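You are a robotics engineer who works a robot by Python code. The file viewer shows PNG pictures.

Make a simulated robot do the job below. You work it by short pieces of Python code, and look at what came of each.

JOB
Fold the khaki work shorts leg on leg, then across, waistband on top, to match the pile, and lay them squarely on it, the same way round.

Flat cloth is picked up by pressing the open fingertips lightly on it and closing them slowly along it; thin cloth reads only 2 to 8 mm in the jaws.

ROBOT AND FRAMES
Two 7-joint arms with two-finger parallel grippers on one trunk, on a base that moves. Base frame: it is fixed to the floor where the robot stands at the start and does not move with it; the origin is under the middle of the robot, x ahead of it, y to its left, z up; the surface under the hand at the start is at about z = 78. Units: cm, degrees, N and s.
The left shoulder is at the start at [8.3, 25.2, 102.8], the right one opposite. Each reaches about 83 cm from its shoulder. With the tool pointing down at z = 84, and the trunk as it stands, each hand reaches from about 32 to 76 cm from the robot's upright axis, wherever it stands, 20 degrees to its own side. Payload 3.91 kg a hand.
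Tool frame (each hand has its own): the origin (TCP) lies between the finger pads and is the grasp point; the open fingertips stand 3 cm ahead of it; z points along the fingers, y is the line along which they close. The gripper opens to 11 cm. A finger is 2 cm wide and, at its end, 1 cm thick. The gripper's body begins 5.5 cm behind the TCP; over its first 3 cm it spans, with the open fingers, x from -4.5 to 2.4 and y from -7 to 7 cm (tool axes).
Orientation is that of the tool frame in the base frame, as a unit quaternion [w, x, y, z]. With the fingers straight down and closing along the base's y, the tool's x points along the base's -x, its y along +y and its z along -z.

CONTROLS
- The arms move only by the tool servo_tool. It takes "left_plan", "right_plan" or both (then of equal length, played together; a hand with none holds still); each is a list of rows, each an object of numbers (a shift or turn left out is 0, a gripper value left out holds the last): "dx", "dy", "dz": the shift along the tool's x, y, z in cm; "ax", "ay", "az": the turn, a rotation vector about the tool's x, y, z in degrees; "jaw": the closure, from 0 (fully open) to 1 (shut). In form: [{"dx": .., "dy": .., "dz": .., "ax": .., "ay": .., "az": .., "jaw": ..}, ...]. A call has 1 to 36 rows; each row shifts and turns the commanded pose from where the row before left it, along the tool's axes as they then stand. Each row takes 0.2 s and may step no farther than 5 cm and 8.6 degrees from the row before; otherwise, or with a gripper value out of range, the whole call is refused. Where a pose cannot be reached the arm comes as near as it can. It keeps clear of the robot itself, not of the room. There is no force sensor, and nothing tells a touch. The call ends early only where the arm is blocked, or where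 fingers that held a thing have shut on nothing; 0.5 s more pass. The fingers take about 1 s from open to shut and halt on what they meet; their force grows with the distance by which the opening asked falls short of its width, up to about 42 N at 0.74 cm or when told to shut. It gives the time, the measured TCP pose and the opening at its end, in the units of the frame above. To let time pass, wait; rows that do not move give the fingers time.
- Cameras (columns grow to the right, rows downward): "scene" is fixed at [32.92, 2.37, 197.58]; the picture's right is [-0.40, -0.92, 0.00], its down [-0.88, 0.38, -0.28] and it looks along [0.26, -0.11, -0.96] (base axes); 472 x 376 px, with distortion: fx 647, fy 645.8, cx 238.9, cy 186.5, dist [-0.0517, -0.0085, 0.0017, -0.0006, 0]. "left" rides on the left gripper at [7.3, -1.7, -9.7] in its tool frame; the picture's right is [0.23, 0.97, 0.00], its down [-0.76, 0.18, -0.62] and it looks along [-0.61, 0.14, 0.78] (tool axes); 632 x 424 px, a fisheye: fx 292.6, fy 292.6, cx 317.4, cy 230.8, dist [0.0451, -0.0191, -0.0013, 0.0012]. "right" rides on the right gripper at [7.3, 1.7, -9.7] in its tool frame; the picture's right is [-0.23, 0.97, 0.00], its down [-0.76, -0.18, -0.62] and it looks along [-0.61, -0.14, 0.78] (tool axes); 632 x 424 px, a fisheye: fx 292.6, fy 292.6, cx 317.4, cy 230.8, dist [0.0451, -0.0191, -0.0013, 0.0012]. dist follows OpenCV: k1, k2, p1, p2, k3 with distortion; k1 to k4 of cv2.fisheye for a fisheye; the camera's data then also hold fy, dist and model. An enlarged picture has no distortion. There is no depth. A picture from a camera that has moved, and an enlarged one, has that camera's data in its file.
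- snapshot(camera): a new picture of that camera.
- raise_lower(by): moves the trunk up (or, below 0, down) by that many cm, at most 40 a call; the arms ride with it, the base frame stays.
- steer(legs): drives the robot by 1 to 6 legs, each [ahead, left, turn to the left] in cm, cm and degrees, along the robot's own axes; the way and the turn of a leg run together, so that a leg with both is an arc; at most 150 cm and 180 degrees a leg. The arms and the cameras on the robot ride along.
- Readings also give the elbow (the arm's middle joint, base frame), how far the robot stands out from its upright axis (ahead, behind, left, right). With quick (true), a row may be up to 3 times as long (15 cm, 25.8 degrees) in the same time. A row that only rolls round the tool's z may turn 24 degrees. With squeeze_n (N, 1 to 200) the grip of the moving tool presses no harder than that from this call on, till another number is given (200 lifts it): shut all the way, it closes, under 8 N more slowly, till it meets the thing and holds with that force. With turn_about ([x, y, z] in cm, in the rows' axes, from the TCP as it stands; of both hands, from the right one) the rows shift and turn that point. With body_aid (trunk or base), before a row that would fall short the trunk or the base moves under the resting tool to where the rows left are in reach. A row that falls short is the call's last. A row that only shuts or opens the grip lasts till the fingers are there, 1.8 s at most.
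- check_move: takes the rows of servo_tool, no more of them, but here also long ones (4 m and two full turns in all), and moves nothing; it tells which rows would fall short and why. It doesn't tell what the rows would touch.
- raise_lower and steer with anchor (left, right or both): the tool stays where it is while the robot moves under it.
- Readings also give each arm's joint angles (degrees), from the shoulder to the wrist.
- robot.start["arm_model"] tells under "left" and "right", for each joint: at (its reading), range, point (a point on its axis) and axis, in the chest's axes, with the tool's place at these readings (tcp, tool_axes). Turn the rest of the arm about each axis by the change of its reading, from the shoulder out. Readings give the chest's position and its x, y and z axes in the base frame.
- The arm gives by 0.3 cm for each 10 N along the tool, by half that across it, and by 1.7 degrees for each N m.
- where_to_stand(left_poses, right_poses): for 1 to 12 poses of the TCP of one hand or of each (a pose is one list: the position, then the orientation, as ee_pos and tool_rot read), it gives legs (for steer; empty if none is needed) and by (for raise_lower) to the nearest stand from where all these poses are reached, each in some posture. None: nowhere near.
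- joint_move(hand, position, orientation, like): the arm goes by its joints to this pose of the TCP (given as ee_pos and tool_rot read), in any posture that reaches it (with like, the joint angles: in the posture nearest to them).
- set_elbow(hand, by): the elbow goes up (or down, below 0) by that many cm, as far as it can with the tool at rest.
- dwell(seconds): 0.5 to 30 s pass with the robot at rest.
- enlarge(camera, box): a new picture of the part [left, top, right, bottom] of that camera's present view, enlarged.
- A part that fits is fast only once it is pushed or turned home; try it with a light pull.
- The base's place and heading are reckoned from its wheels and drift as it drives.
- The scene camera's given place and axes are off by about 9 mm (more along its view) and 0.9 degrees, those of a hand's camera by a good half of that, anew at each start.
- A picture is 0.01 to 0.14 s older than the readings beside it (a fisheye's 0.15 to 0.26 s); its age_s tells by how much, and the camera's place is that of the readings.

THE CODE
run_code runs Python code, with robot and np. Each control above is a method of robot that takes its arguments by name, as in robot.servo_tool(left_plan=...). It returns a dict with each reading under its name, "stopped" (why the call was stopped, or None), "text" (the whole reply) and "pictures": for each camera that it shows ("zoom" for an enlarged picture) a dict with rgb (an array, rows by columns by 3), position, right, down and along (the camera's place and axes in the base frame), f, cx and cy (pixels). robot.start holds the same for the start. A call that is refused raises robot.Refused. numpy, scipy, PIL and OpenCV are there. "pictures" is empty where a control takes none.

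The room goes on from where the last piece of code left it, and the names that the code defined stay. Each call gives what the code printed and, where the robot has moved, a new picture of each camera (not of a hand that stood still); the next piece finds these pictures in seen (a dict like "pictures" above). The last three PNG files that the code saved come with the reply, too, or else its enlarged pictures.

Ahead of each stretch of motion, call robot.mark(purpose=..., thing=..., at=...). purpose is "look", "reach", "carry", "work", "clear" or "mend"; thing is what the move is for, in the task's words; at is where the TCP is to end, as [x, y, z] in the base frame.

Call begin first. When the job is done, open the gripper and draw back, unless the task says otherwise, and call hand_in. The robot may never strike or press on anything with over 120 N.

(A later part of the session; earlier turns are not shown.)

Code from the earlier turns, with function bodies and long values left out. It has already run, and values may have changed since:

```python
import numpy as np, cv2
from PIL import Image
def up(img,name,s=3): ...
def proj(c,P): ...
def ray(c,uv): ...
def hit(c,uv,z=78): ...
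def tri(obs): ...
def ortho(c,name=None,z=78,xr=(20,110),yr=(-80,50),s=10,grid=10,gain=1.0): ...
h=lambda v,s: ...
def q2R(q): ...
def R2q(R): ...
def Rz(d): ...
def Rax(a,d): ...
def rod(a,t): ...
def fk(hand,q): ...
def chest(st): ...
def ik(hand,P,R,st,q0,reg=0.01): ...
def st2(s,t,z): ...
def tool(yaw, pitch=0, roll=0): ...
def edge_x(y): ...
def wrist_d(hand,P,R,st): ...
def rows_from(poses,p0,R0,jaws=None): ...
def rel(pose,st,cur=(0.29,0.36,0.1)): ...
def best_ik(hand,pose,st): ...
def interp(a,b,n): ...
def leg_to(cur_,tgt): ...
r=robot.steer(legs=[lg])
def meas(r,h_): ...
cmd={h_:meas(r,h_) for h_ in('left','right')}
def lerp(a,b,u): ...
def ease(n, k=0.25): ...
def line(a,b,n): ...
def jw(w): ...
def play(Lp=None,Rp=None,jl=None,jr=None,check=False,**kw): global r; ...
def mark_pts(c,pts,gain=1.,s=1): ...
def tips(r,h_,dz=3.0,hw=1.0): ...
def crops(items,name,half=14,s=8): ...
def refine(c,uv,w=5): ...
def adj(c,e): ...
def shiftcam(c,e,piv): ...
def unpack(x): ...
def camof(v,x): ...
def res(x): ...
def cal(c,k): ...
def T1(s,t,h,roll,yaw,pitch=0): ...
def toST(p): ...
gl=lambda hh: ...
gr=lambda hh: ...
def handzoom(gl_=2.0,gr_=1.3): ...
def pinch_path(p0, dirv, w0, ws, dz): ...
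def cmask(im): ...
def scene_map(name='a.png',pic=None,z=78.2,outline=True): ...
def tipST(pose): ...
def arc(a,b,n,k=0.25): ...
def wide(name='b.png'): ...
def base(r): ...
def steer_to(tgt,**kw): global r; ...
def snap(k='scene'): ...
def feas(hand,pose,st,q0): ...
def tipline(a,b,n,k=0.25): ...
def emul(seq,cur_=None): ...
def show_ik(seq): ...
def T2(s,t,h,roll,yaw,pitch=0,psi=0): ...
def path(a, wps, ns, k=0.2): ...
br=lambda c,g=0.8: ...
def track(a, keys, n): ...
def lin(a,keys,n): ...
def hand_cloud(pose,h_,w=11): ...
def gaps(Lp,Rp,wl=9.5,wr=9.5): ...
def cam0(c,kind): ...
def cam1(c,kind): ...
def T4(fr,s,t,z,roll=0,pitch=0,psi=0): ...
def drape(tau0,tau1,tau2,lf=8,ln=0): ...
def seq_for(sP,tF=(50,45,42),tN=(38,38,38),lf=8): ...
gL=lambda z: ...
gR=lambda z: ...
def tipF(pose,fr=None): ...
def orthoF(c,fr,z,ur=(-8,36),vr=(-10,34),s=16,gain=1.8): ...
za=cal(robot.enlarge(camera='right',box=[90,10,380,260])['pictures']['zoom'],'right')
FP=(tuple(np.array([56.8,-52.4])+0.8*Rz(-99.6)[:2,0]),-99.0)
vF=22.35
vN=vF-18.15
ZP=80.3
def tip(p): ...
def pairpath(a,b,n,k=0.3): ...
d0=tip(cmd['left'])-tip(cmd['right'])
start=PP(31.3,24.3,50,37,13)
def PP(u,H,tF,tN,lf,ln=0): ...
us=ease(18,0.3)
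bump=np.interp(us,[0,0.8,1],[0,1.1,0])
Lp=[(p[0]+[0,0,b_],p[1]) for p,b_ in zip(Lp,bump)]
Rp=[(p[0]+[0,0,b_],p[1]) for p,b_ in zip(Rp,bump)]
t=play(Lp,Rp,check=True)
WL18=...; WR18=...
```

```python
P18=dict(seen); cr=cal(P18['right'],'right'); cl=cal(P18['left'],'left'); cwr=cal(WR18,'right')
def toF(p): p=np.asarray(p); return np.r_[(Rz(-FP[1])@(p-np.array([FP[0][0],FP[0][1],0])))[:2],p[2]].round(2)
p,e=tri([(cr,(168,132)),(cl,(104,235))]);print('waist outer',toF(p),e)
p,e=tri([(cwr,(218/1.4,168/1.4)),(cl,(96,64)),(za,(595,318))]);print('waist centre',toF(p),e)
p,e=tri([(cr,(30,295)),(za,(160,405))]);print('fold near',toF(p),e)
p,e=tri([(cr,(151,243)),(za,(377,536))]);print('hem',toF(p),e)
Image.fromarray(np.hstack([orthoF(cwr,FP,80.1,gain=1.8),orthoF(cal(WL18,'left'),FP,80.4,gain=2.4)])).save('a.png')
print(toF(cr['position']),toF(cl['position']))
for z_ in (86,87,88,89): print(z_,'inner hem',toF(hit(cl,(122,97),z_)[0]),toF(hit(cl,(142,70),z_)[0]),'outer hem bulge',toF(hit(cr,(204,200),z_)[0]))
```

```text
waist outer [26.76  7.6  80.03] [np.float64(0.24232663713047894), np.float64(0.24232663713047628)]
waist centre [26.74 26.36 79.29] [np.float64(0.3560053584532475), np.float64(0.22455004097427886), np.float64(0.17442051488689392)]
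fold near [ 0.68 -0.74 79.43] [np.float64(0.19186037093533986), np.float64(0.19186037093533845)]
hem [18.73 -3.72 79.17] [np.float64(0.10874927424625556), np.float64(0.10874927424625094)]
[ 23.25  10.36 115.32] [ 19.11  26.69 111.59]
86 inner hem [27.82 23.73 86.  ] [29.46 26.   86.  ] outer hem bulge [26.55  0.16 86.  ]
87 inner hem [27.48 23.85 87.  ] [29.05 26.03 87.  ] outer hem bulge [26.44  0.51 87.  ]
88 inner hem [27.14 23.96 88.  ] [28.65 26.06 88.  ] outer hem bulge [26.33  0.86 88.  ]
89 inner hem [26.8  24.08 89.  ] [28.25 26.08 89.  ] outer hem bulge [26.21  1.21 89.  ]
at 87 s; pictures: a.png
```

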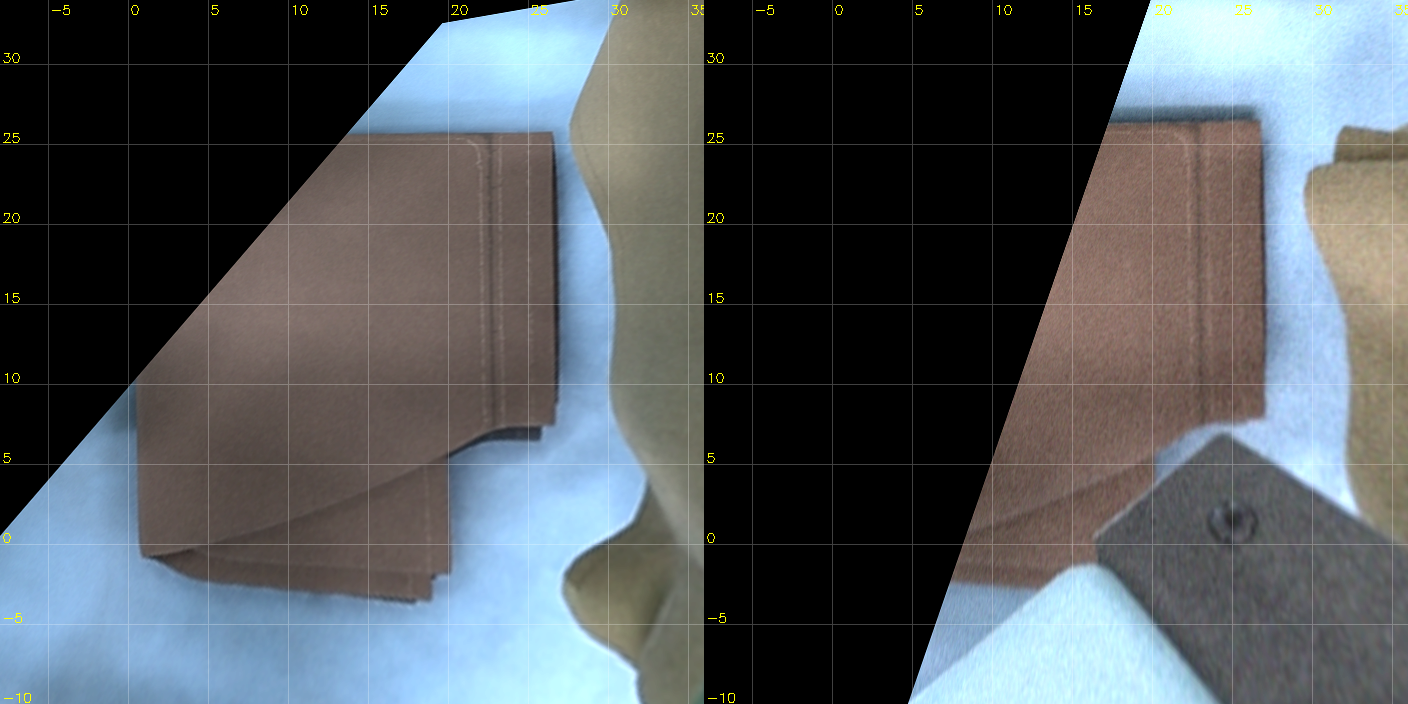

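```python
ZP=80.1; vF=22.2; vN=vF-18.15
Lp,Rp=pairpath((cmd['left'],cmd['right']),PP(25.0,14.8,48,38,6,2),9)
t=play(Lp,Rp,check=True)
if 'every row' in t:
    play(Lp,Rp); WR19,WL19=wide()
```

```text
left_plan 9 max step 1.36 0.76
right_plan 9 max step 1.4 0.42
every row is in reach
t 91.1 stopped None base [14.84, -40.55, -26.3] chest [21.06, -43.31, 103.79]
left [ 74.63 -79.1   97.59] err [-0.09  0.01  0.04] [-0.3   0.05  0.14] grip 0.81 [126.8, 3.7, -78.4, 51.1, -79.3, 54.6, 63.2]
right [ 56.8  -76.65  97.31] err [-0.14  0.03  0.05] [ 0.07 -0.25  0.02] grip 0.74 [154.2, 15.0, -110.9, 95.5, -85.4, 106.2, 53.3]
at 91 s; pictures: scene, right, left, b.png
```

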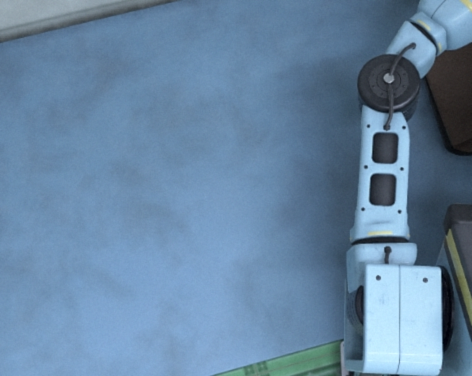

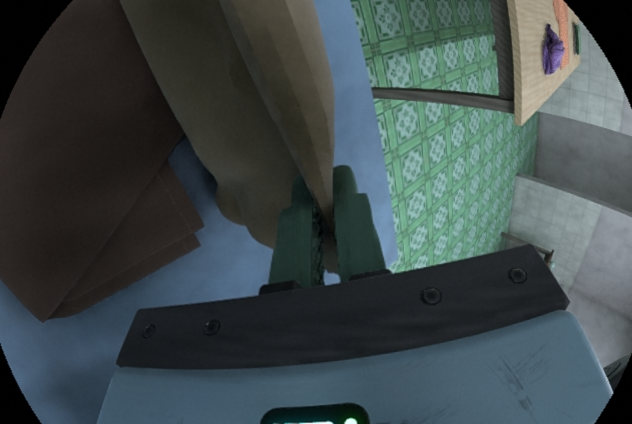

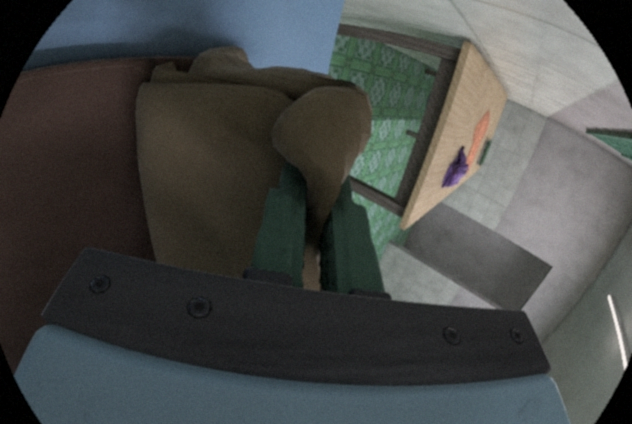

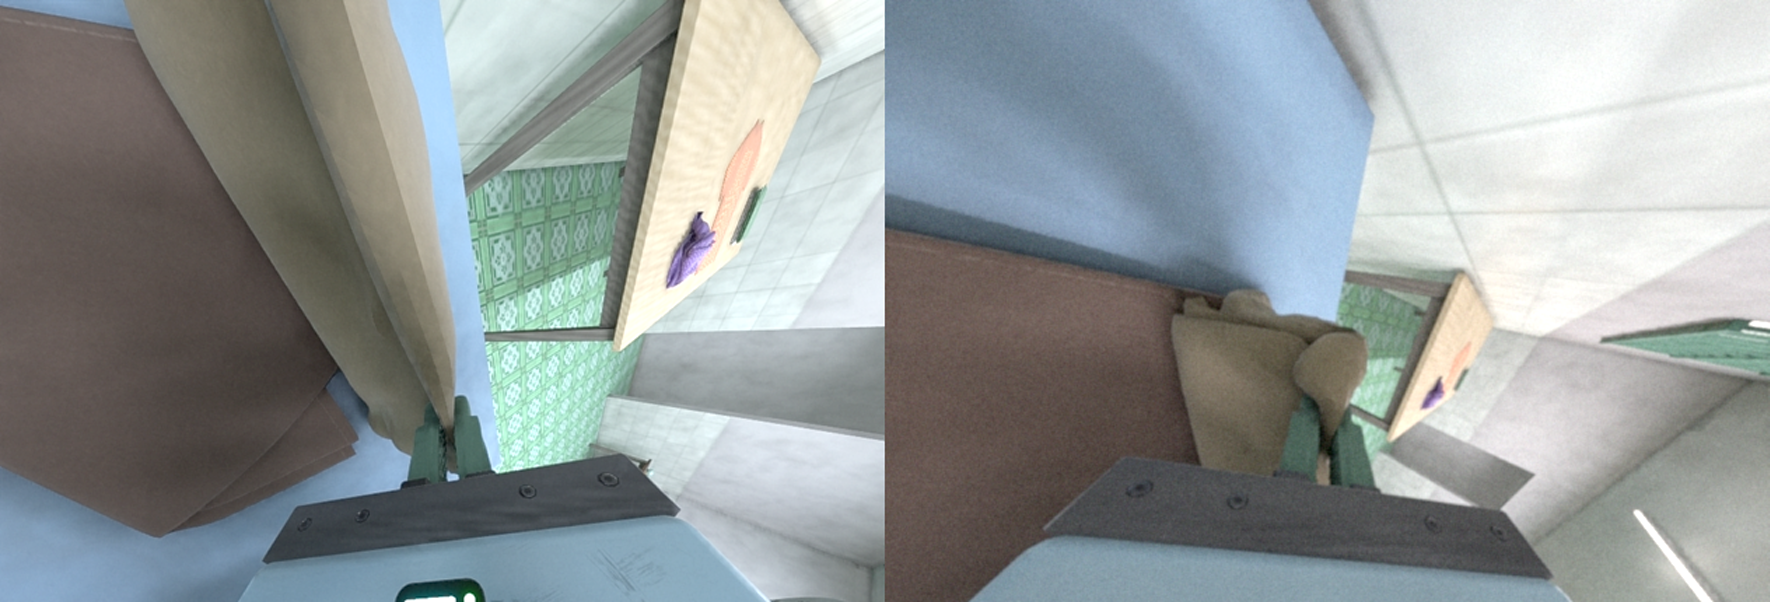

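```python
b=base(r); ud=Rz(FP[1])[:2,0]
steer_to((float(b[0]-7.0*ud[0]),float(b[1]-7.0*ud[1]),b[2]))
print(tipF(cmd['left']).round(1),tipF(cmd['right']).round(1))
WR20,WL20=wide()
Image.fromarray(np.hstack([orthoF(cal(WR20,'right'),FP,80.1,gain=1.8),orthoF(cal(WL20,'left'),FP,80.4,gain=2.4)])).save('a.png')
```

```text
leg [-2.1  6.7  0. ] t 95.1 stopped None base [16.26, -33.53, -26.2]
left [ 75.9  -72.05  97.53] tip [ 13.3 -64.9  17.8] grip 0.81 [126.8, 3.6, -78.4, 50.8, -79.2, 54.8, 63.1]
right [ 58.08 -69.67  97.35] tip [ -4.7 -62.7  17.3] grip 0.74 [154.2, 15.0, -110.9, 95.4, -85.4, 106.2, 53.2]
[17.8 22.3 95.5] [17.9  4.1 95. ]
at 95 s; pictures: scene, right, left, b.png, a.png
```

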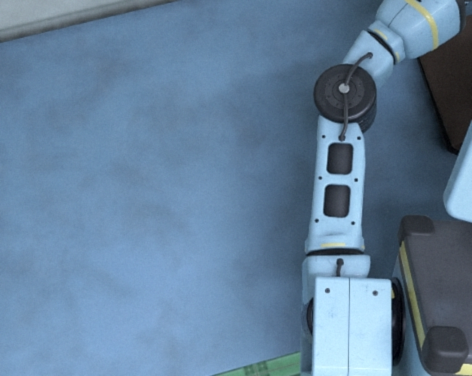

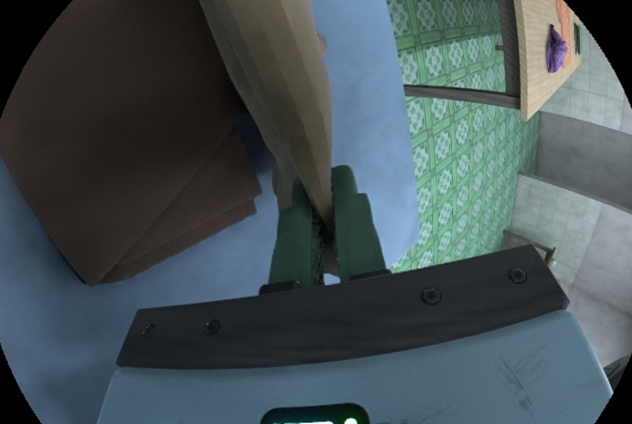

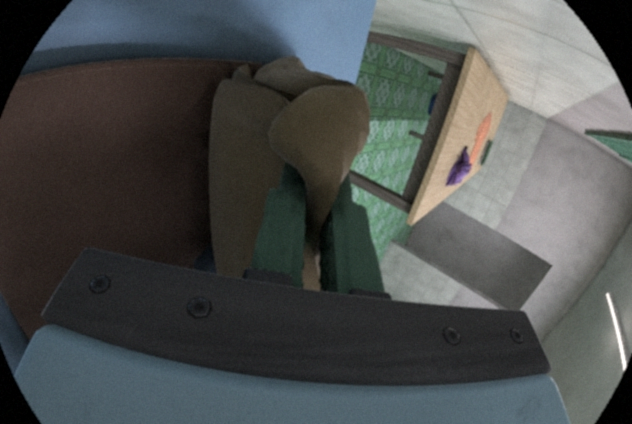

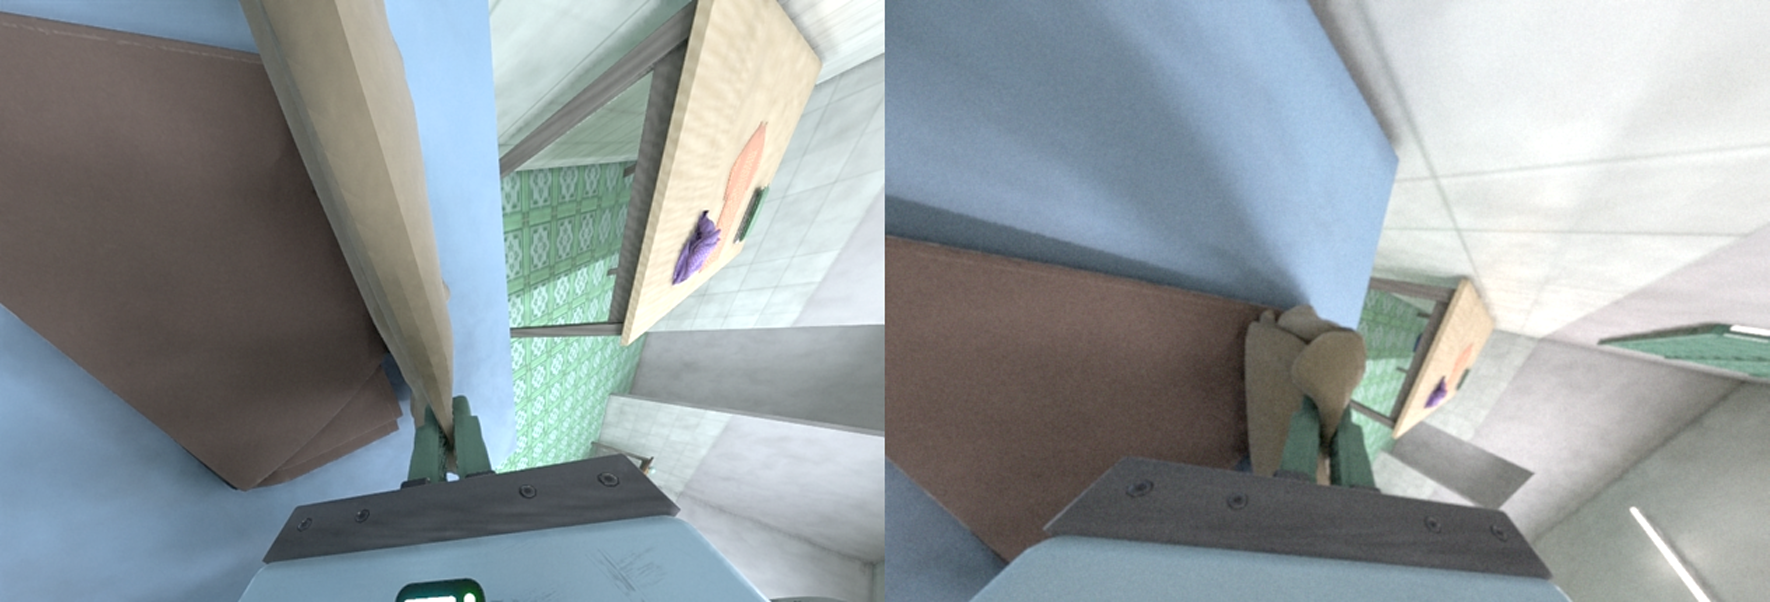

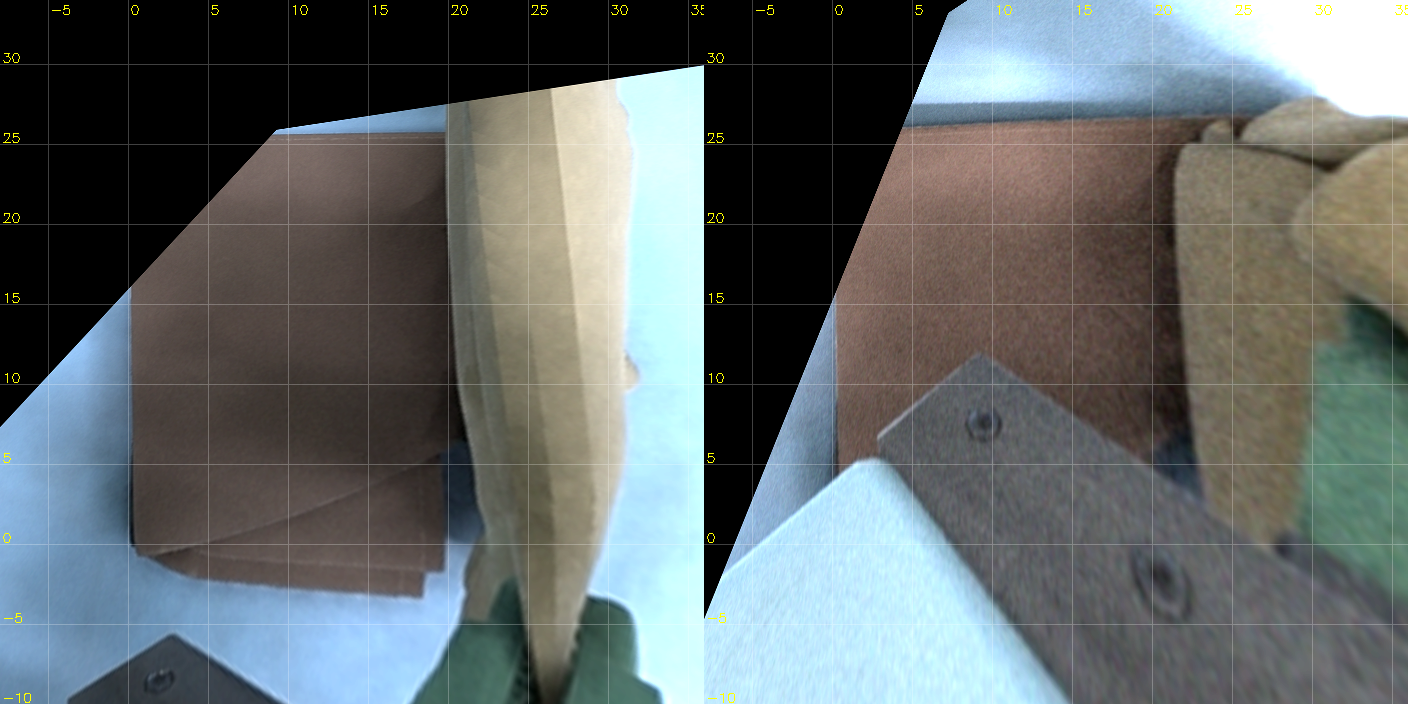

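```python
vF=22.15; vN=vF-18.15
for tN in (42,40,38,35):
    Lp,Rp=pairpath((cmd['left'],cmd['right']),PP(4.0,2.4,46,tN,0,0),16)
    t=play(Lp,Rp,check=True)
    if 'every row' in t: break
print(tN,gaps(Lp,Rp,1,1)[-3:],[hand_cloud(p[-1],k,1)[:,2].min().round(1) for p,k in ((Lp,'left'),(Rp,'right'))])
if 'every row' in t:
    play(Lp,Rp); WR21,WL21=wide()
    Image.fromarray(np.hstack([orthoF(cal(WR21,'right'),FP,80.6,gain=1.8),orthoF(cal(WL21,'left'),FP,80.9,gain=2.4)])).save('a.png')
```

```text
left_plan 16 max step 1.39 0.49
right_plan 16 max step 1.42 0.35
every row is in reach
42 [4.1, 4.1, 4.2] [np.float64(82.4), np.float64(81.8)]
t 98.9 stopped None base [16.26, -33.5, -26.2] chest [22.2, -36.38, 103.72]
left [ 78.26 -58.49  85.21] err [ 0.   -0.02 -0.02] [-0.16  0.27 -0.08] grip 0.81 [113.1, 26.4, -78.1, 72.7, -76.4, 53.7, 54.1]
right [ 60.3  -55.82  84.83] err [-0.01 -0.04  0.1 ] [ 0.38 -0.25  0.11] grip 0.74 [140.0, -9.7, -114.3, 81.7, -85.1, 105.4, 67.9]
at 99 s; pictures: scene, right, left, b.png, a.png
```

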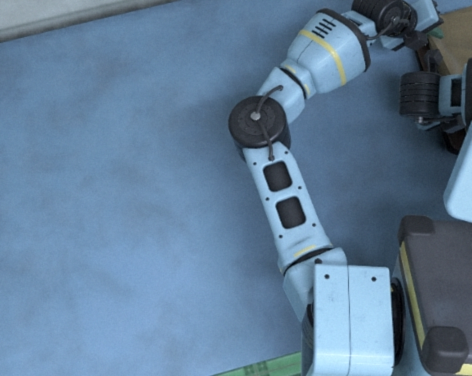

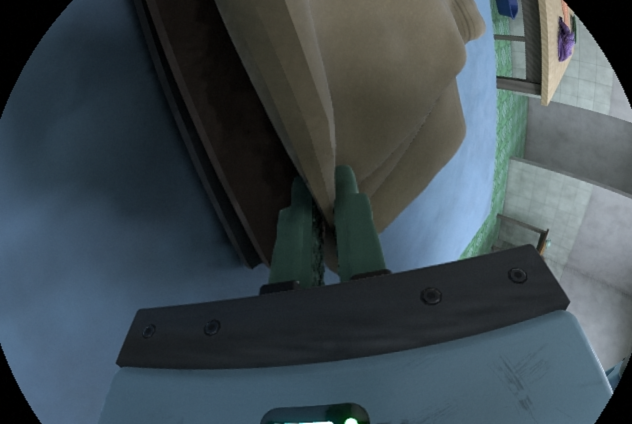

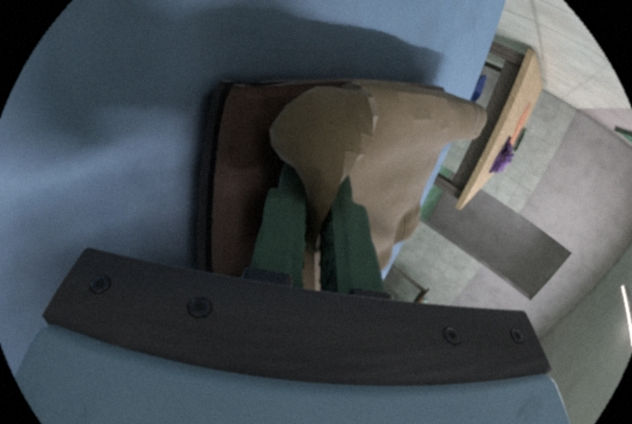

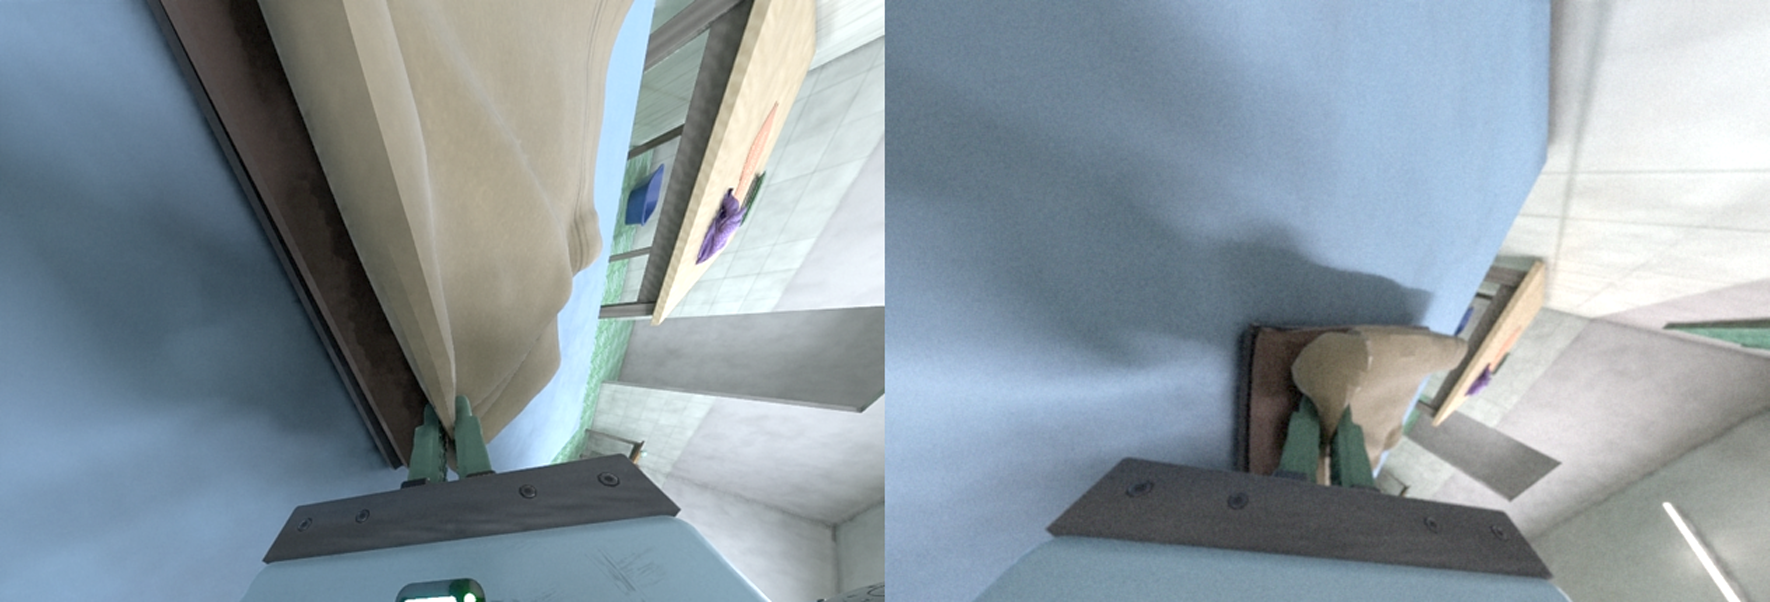

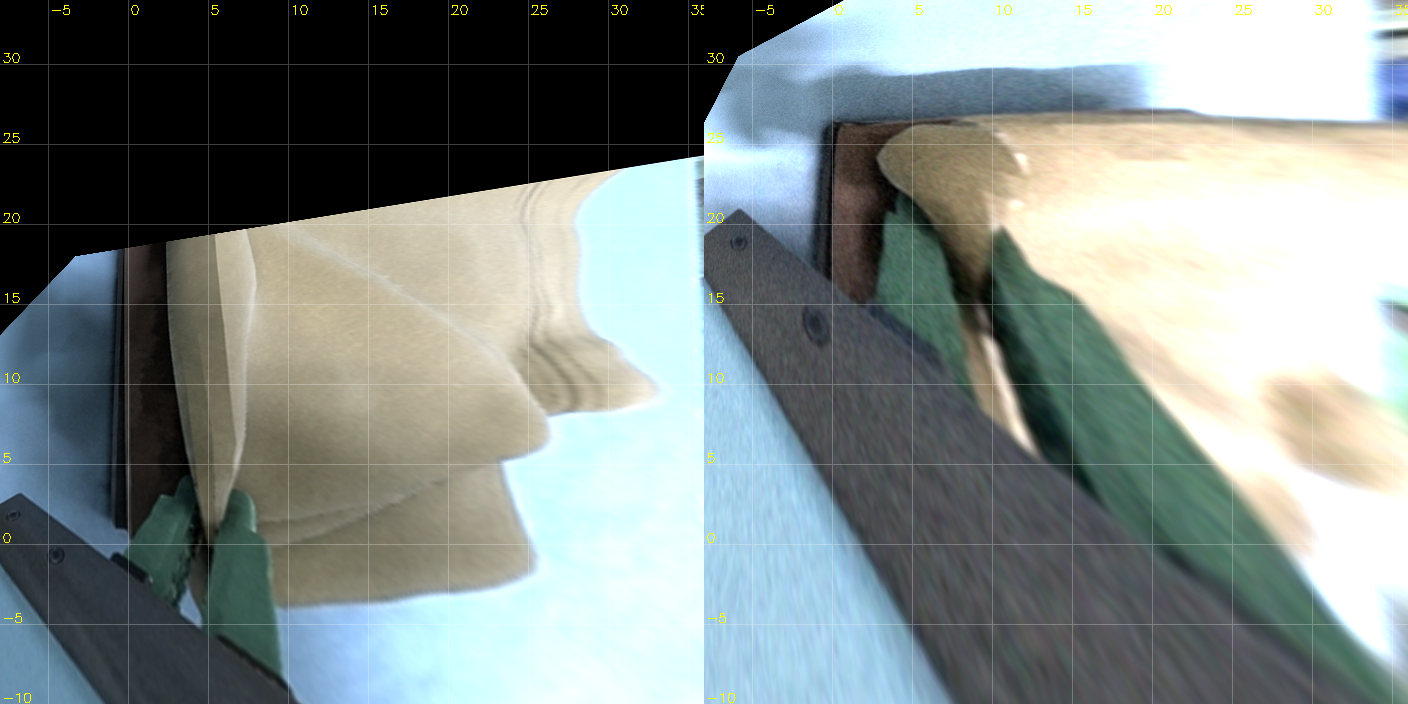

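```python
def PQ(u,H,tF,tN): return PP(u,H,tF,tN,0,0)
keys=[PQ(4.2,2.1,46,42),PQ(3.6,3.5,44,39),PQ(0.2,5.5,34,27),PQ(-1.5,11,26,20)]
Lp=path(cmd['left'],[k[0] for k in keys],[1,5,4,4],k=0.1);Rp=path(cmd['right'],[k[1] for k in keys],[1,5,4,4],k=0.1)
ws=[0,1.5,2.5,3.5,4.5,5.5,6.5,7,7,7,7,7,7,7]; js=[jw(w) for w in ws]
print([ (round(float(hand_cloud(p,'right',max(w,.8))[:,2].min()),1),round(float(hand_cloud(q,'left',max(w,.8))[:,2].min()),1)) for p,q,w in zip(Rp,Lp,ws)], min(gaps(Lp,Rp,7,7)))
t=play(Lp,Rp,js,js,check=True)
if 'every row' in t:
    robot.mark(purpose='clear',thing='folded khaki work shorts',at=[float(v) for v in Rp[-1][0]])
    play(Lp,Rp,js,js); WR22,WL22=wide()
    Image.fromarray(np.hstack([orthoF(cal(WR22,'right'),FP,81,gain=1.6),orthoF(cal(WL22,'left'),FP,81.3,gain=2.2)])).save('a.png')
```

```text
[(81.6, 82.2), (81.5, 82.1), (81.5, 82.0), (81.5, 82.0), (81.5, 81.9), (81.5, 81.9), (81.8, 82.2), (82.4, 82.7), (83.1, 83.4), (84.0, 84.2), (85.6, 85.8), (87.2, 87.4), (88.7, 89.0), (89.7, 90.0)] 4.1
left_plan 14 max step 1.56 2.65
right_plan 14 max step 1.54 3.18
every row is in reach
t 102.8 stopped None base [16.26, -33.5, -26.2] chest [22.2, -36.36, 103.82]
left [ 78.94 -53.88  94.46] err [-0.04 -0.01  0.01] [-0.2   0.12  0.26] grip 6.97 [129.1, 25.0, -82.3, 70.0, -77.0, 77.4, 62.4]
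right [ 60.96 -51.29  93.87] err [-0.05  0.03 -0.05] [ 0.12 -0.19  0.06] grip 6.95 [146.0, -3.4, -99.8, 82.1, -75.3, 100.7, 64.9]
at 103 s; pictures: scene, right, left, b.png, a.png
```

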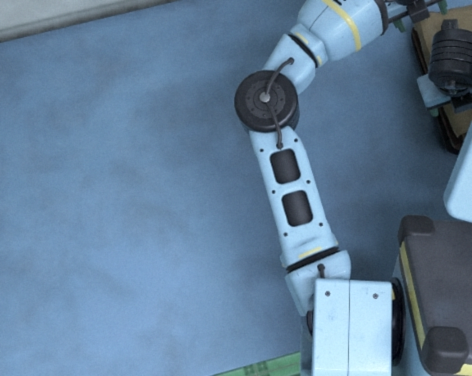

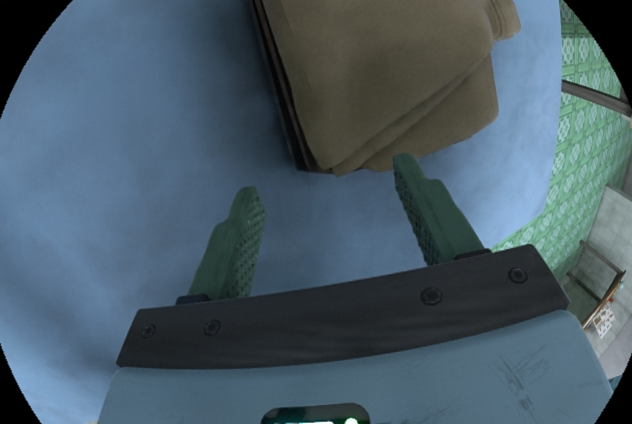

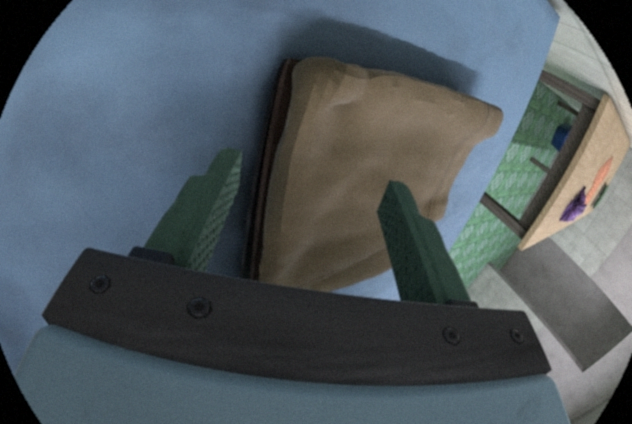

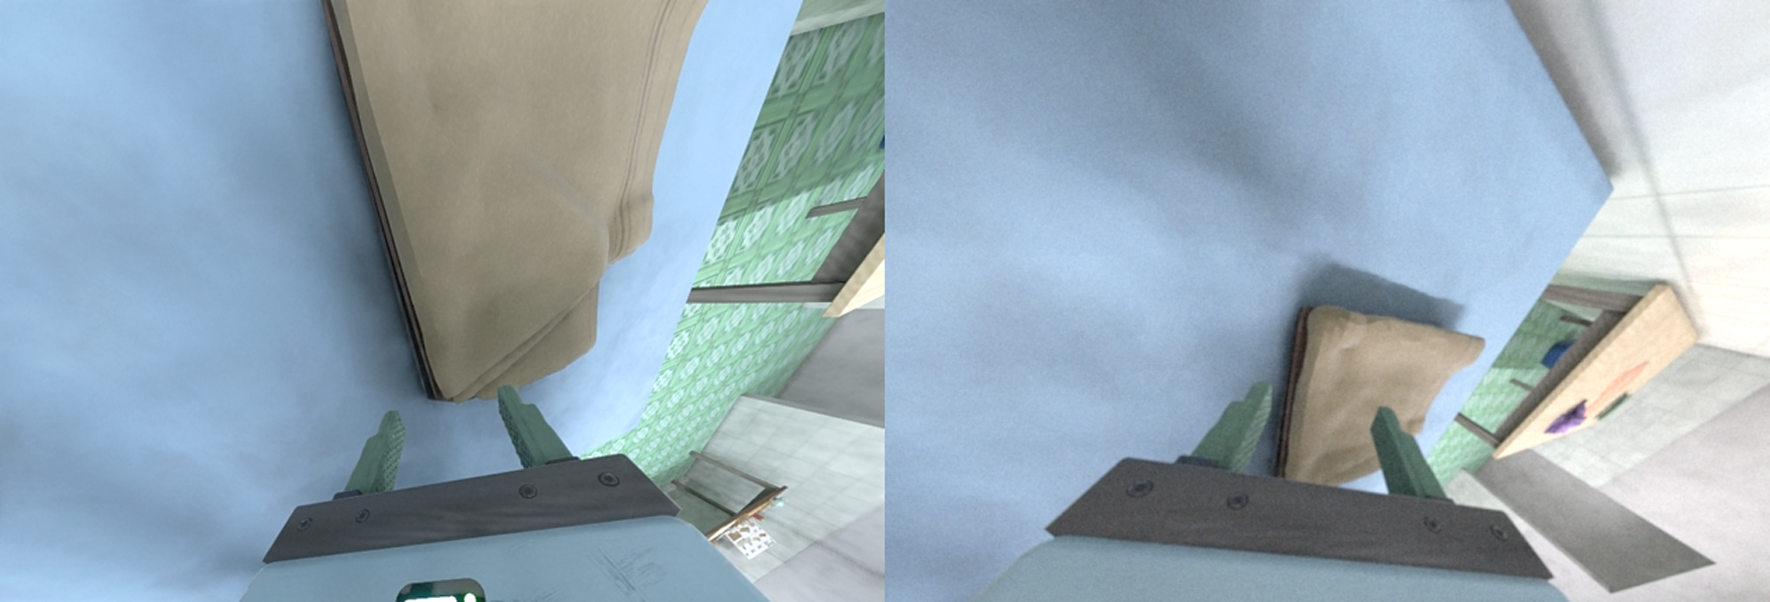

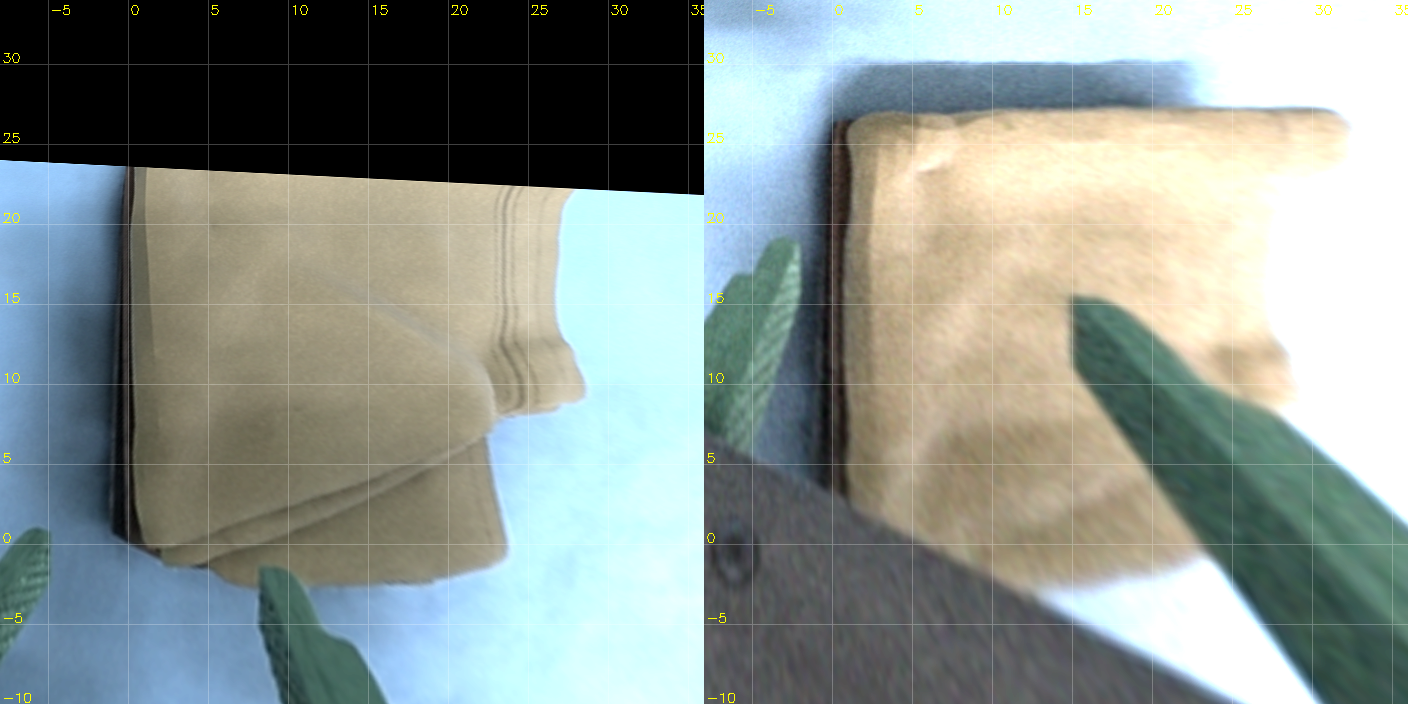

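```python
za=cal(robot.enlarge(camera='right',box=[280,0,540,200])['pictures']['zoom'],'right')
zb=cal(robot.enlarge(camera='left',box=[240,30,520,300])['pictures']['zoom'],'left')
zs=cal(robot.enlarge(camera='scene',box=[392,0,472,165])['pictures']['zoom'],'scene')
up(br(za,.7),'a.png',2);up(br(zb,.7),'b.png',2);up(br(zs,.7),'c.png',2)
```

```text
at 103 s; pictures: a.png, b.png, c.png
```

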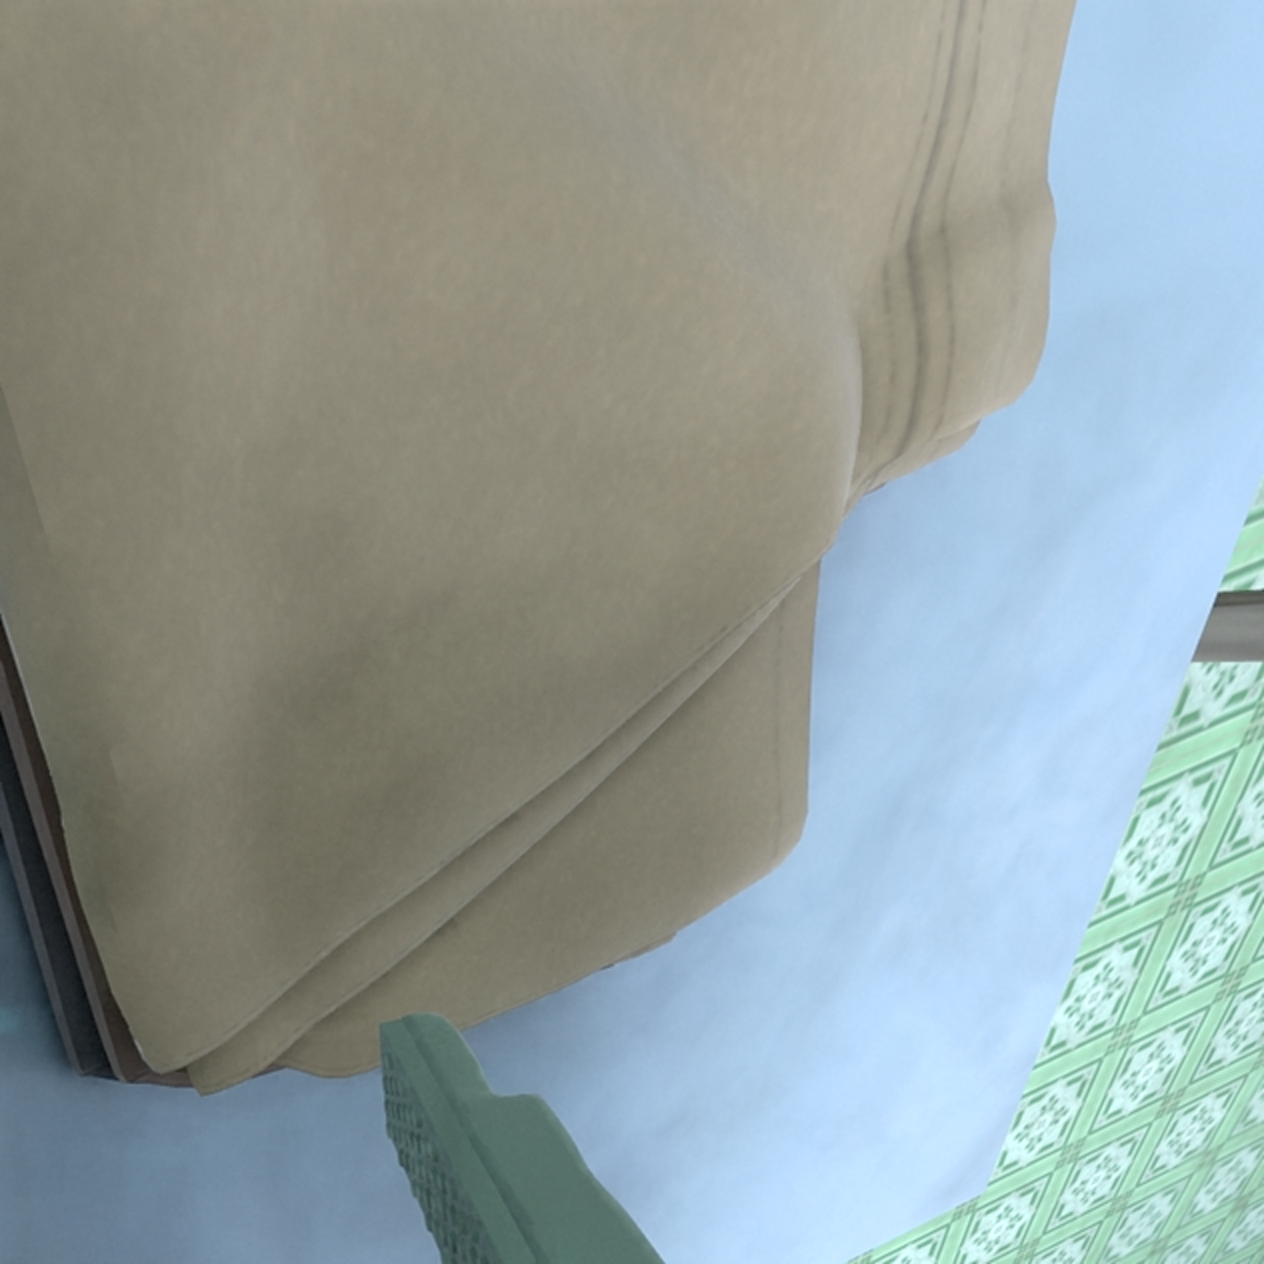

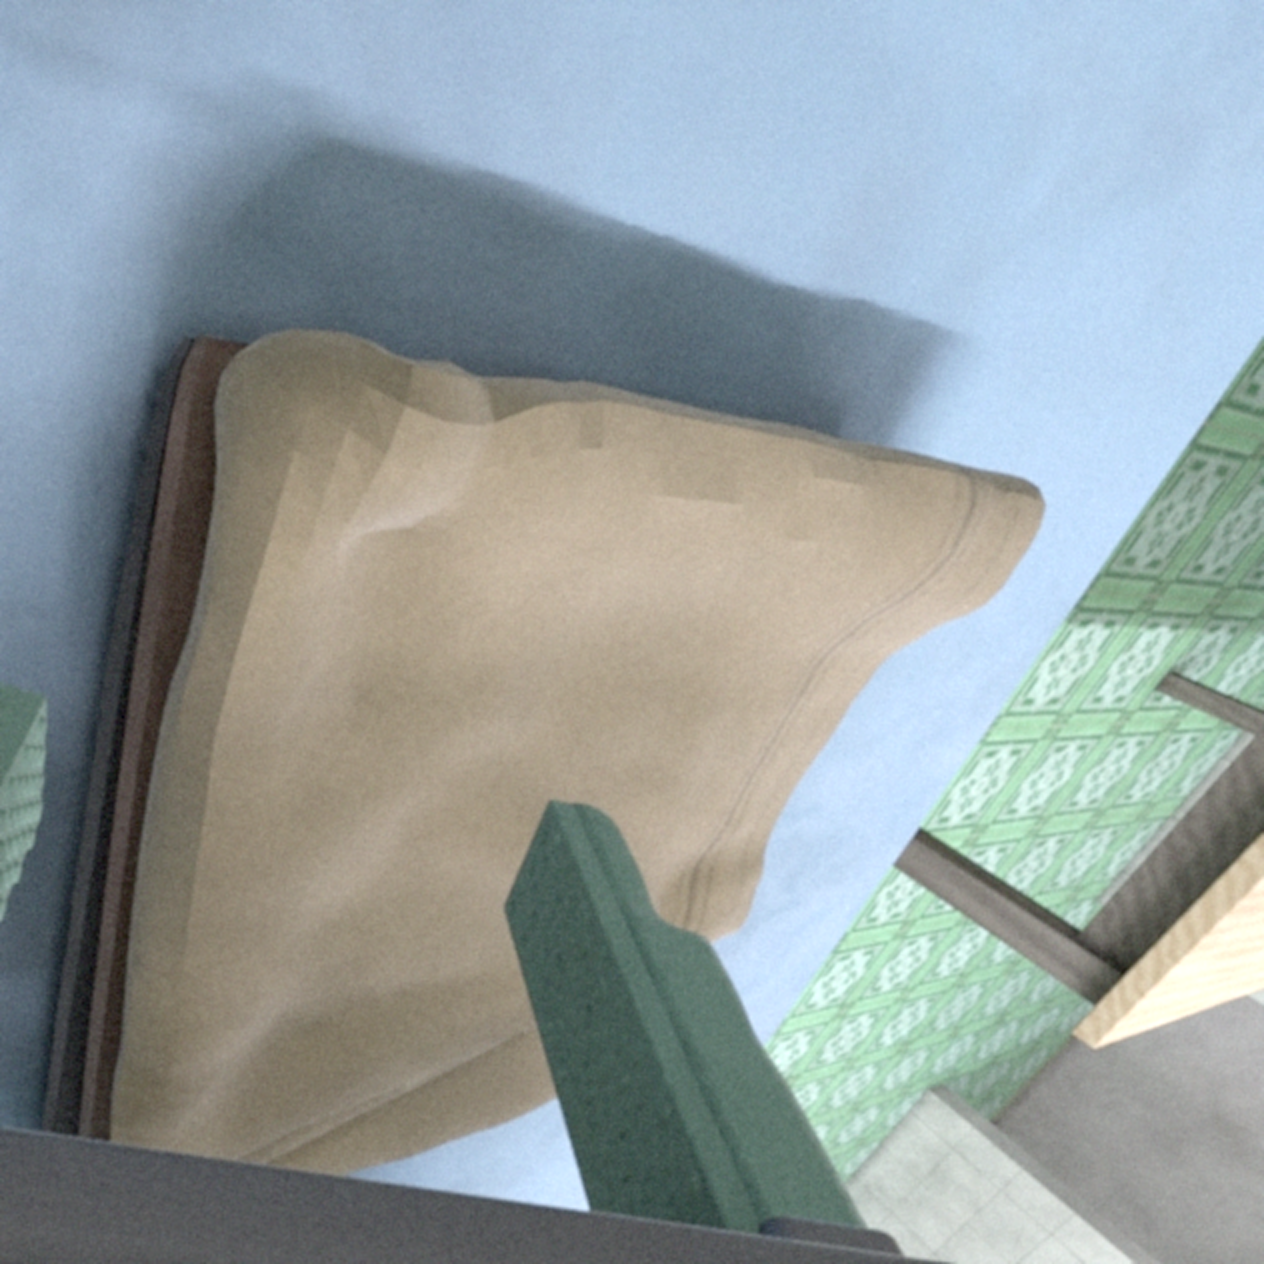

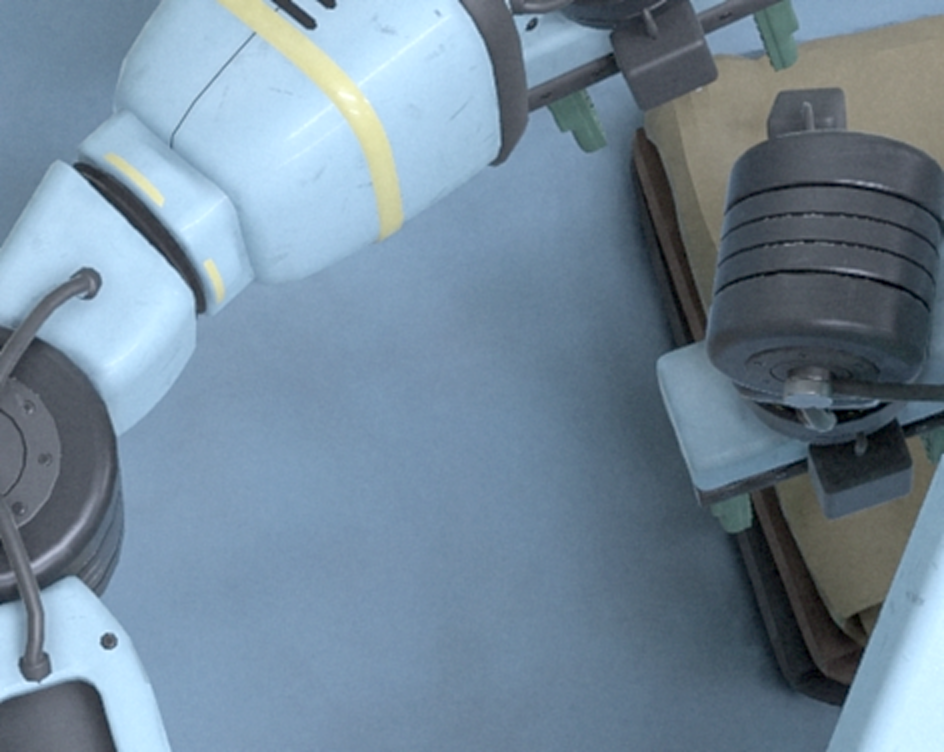

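```python
w21=cal(WR21,'right'); w22=cal(WR22,'right'); l21=cal(WL21,'left')
def show(c,uv,half=45,s=5):
    pt=cv2.getRectSubPix(br(c,.7),(2*half+1,2*half+1),(float(uv[0]),float(uv[1]))); return cv2.resize(pt,None,fx=s,fy=s,interpolation=cv2.INTER_CUBIC)
Image.fromarray(np.hstack([show(w21,(392,255)),show(w22,(415,240)),show(w21,(415,180)),show(w22,(450,170))])).save('a.png')
for n_,a_,b_ in [('hem corner',(560/1.4,368/1.4),(806,820)),('hem meets waist half',(557/1.4,313/1.4),(822,560)),('waist outer',(597/1.4,255/1.4),(1030,385))]:
    p,e=tri([(w21,a_),(za,h(b_,2))]); print(n_,toF(p),np.round(e,2))
p,e=tri([(l21,((1467-885)/1.4,345/1.4)),(zb,h((1043,503),2))]); print('waist centre',toF(p),np.round(e,2))
print('fold near corner',[toF(hit(za,h((150,1068),2),z_)[0]) for z_ in (81,82)],'pile brown corner',toF(hit(za,h((122,1078),2),79.8)[0]))
print('fold far corner',[toF(hit(zb,h((220,385),2),z_)[0]) for z_ in (82,83)],'pile far corner',toF(hit(zb,h((193,340),2),80.2)[0]))
```

```text
hem corner [21.82  0.12 82.4 ] [0.39 0.39]
hem meets waist half [21.24  6.31 81.78] [0.62 0.62]
waist outer [25.85  9.3  82.82] [0.08 0.08]
waist centre [24.3  26.91 85.3 ] [0.3 0.3]
fold near corner [array([9.8e-01, 3.0e-02, 8.1e+01]), array([ 0.72,  0.53, 82.  ])] pile brown corner [ 0.37 -0.54 79.8 ]
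fold far corner [array([ 0.73, 25.82, 82.  ]), array([ 0.29, 25.96, 83.  ])] pile far corner [ 0.77 26.25 80.2 ]
at 103 s; pictures: a.png
```

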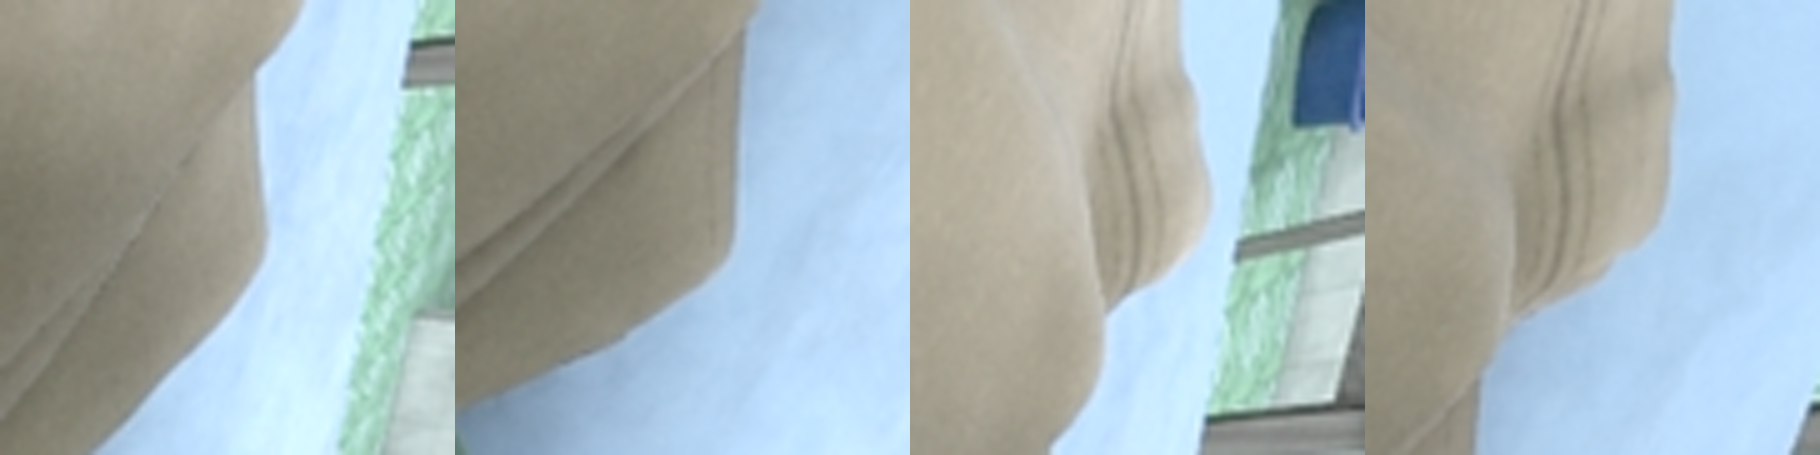

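```python
n=16
Rp=path(cmd['right'],[T4(FP,9,-6,93,10,0),T4(FP,23,-12,89.5,25,-25)],[8,8])
Lp=path(cmd['left'],[T4(FP,-14,14,101,0,8)],[n])
js=[jw(min(11,7+0.6*(i+1))) for i in range(n)]
print(min(gaps(Lp,Rp,11,11)),[round(float(hand_cloud(p,'right')[:,2].min()),1) for p in Rp[::3]])
t=play(Lp,Rp,js,js,check=True)
if 'every row' in t:
    robot.mark(purpose='clear',thing='folded khaki work shorts on the pile',at=[float(v) for v in Rp[-1][0]])
    play(Lp,Rp,js,js); WR23,WL23=wide()
    c=cal(WR23,'right'); print(toF(c['position']))
    Image.fromarray(np.hstack([orthoF(c,FP,81,gain=1.6),orthoF(cal(WL23,'left'),FP,81.6,gain=2.2)])).save('a.png')
```

```text
4.6 [89.2, 90.7, 92.3, 91.0, 88.4, 86.5]
left_plan 16 max step 1.21 1.27
right_plan 16 max step 2.41 4.1
every row is in reach
t 106.5 stopped None base [16.26, -33.5, -26.2] chest [22.21, -36.38, 103.69]
left [ 72.78 -41.15 103.93] err [ 0.03 -0.01 -0.04] [-0.17 -0.04  0.03] grip 10.96 [144.1, 37.1, -83.7, 89.8, -71.3, 100.0, 73.7]
right [ 39.72 -74.96  91.87] err [-0.06  0.   -0.09] [ 0.01 -0.08 -0.08] grip 11.0 [135.7, 87.9, -90.5, 139.0, -76.7, 62.2, 39.4]
[ 30.4  -10.87 102.17]
at 106 s; pictures: scene, right, left, b.png, a.png
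```

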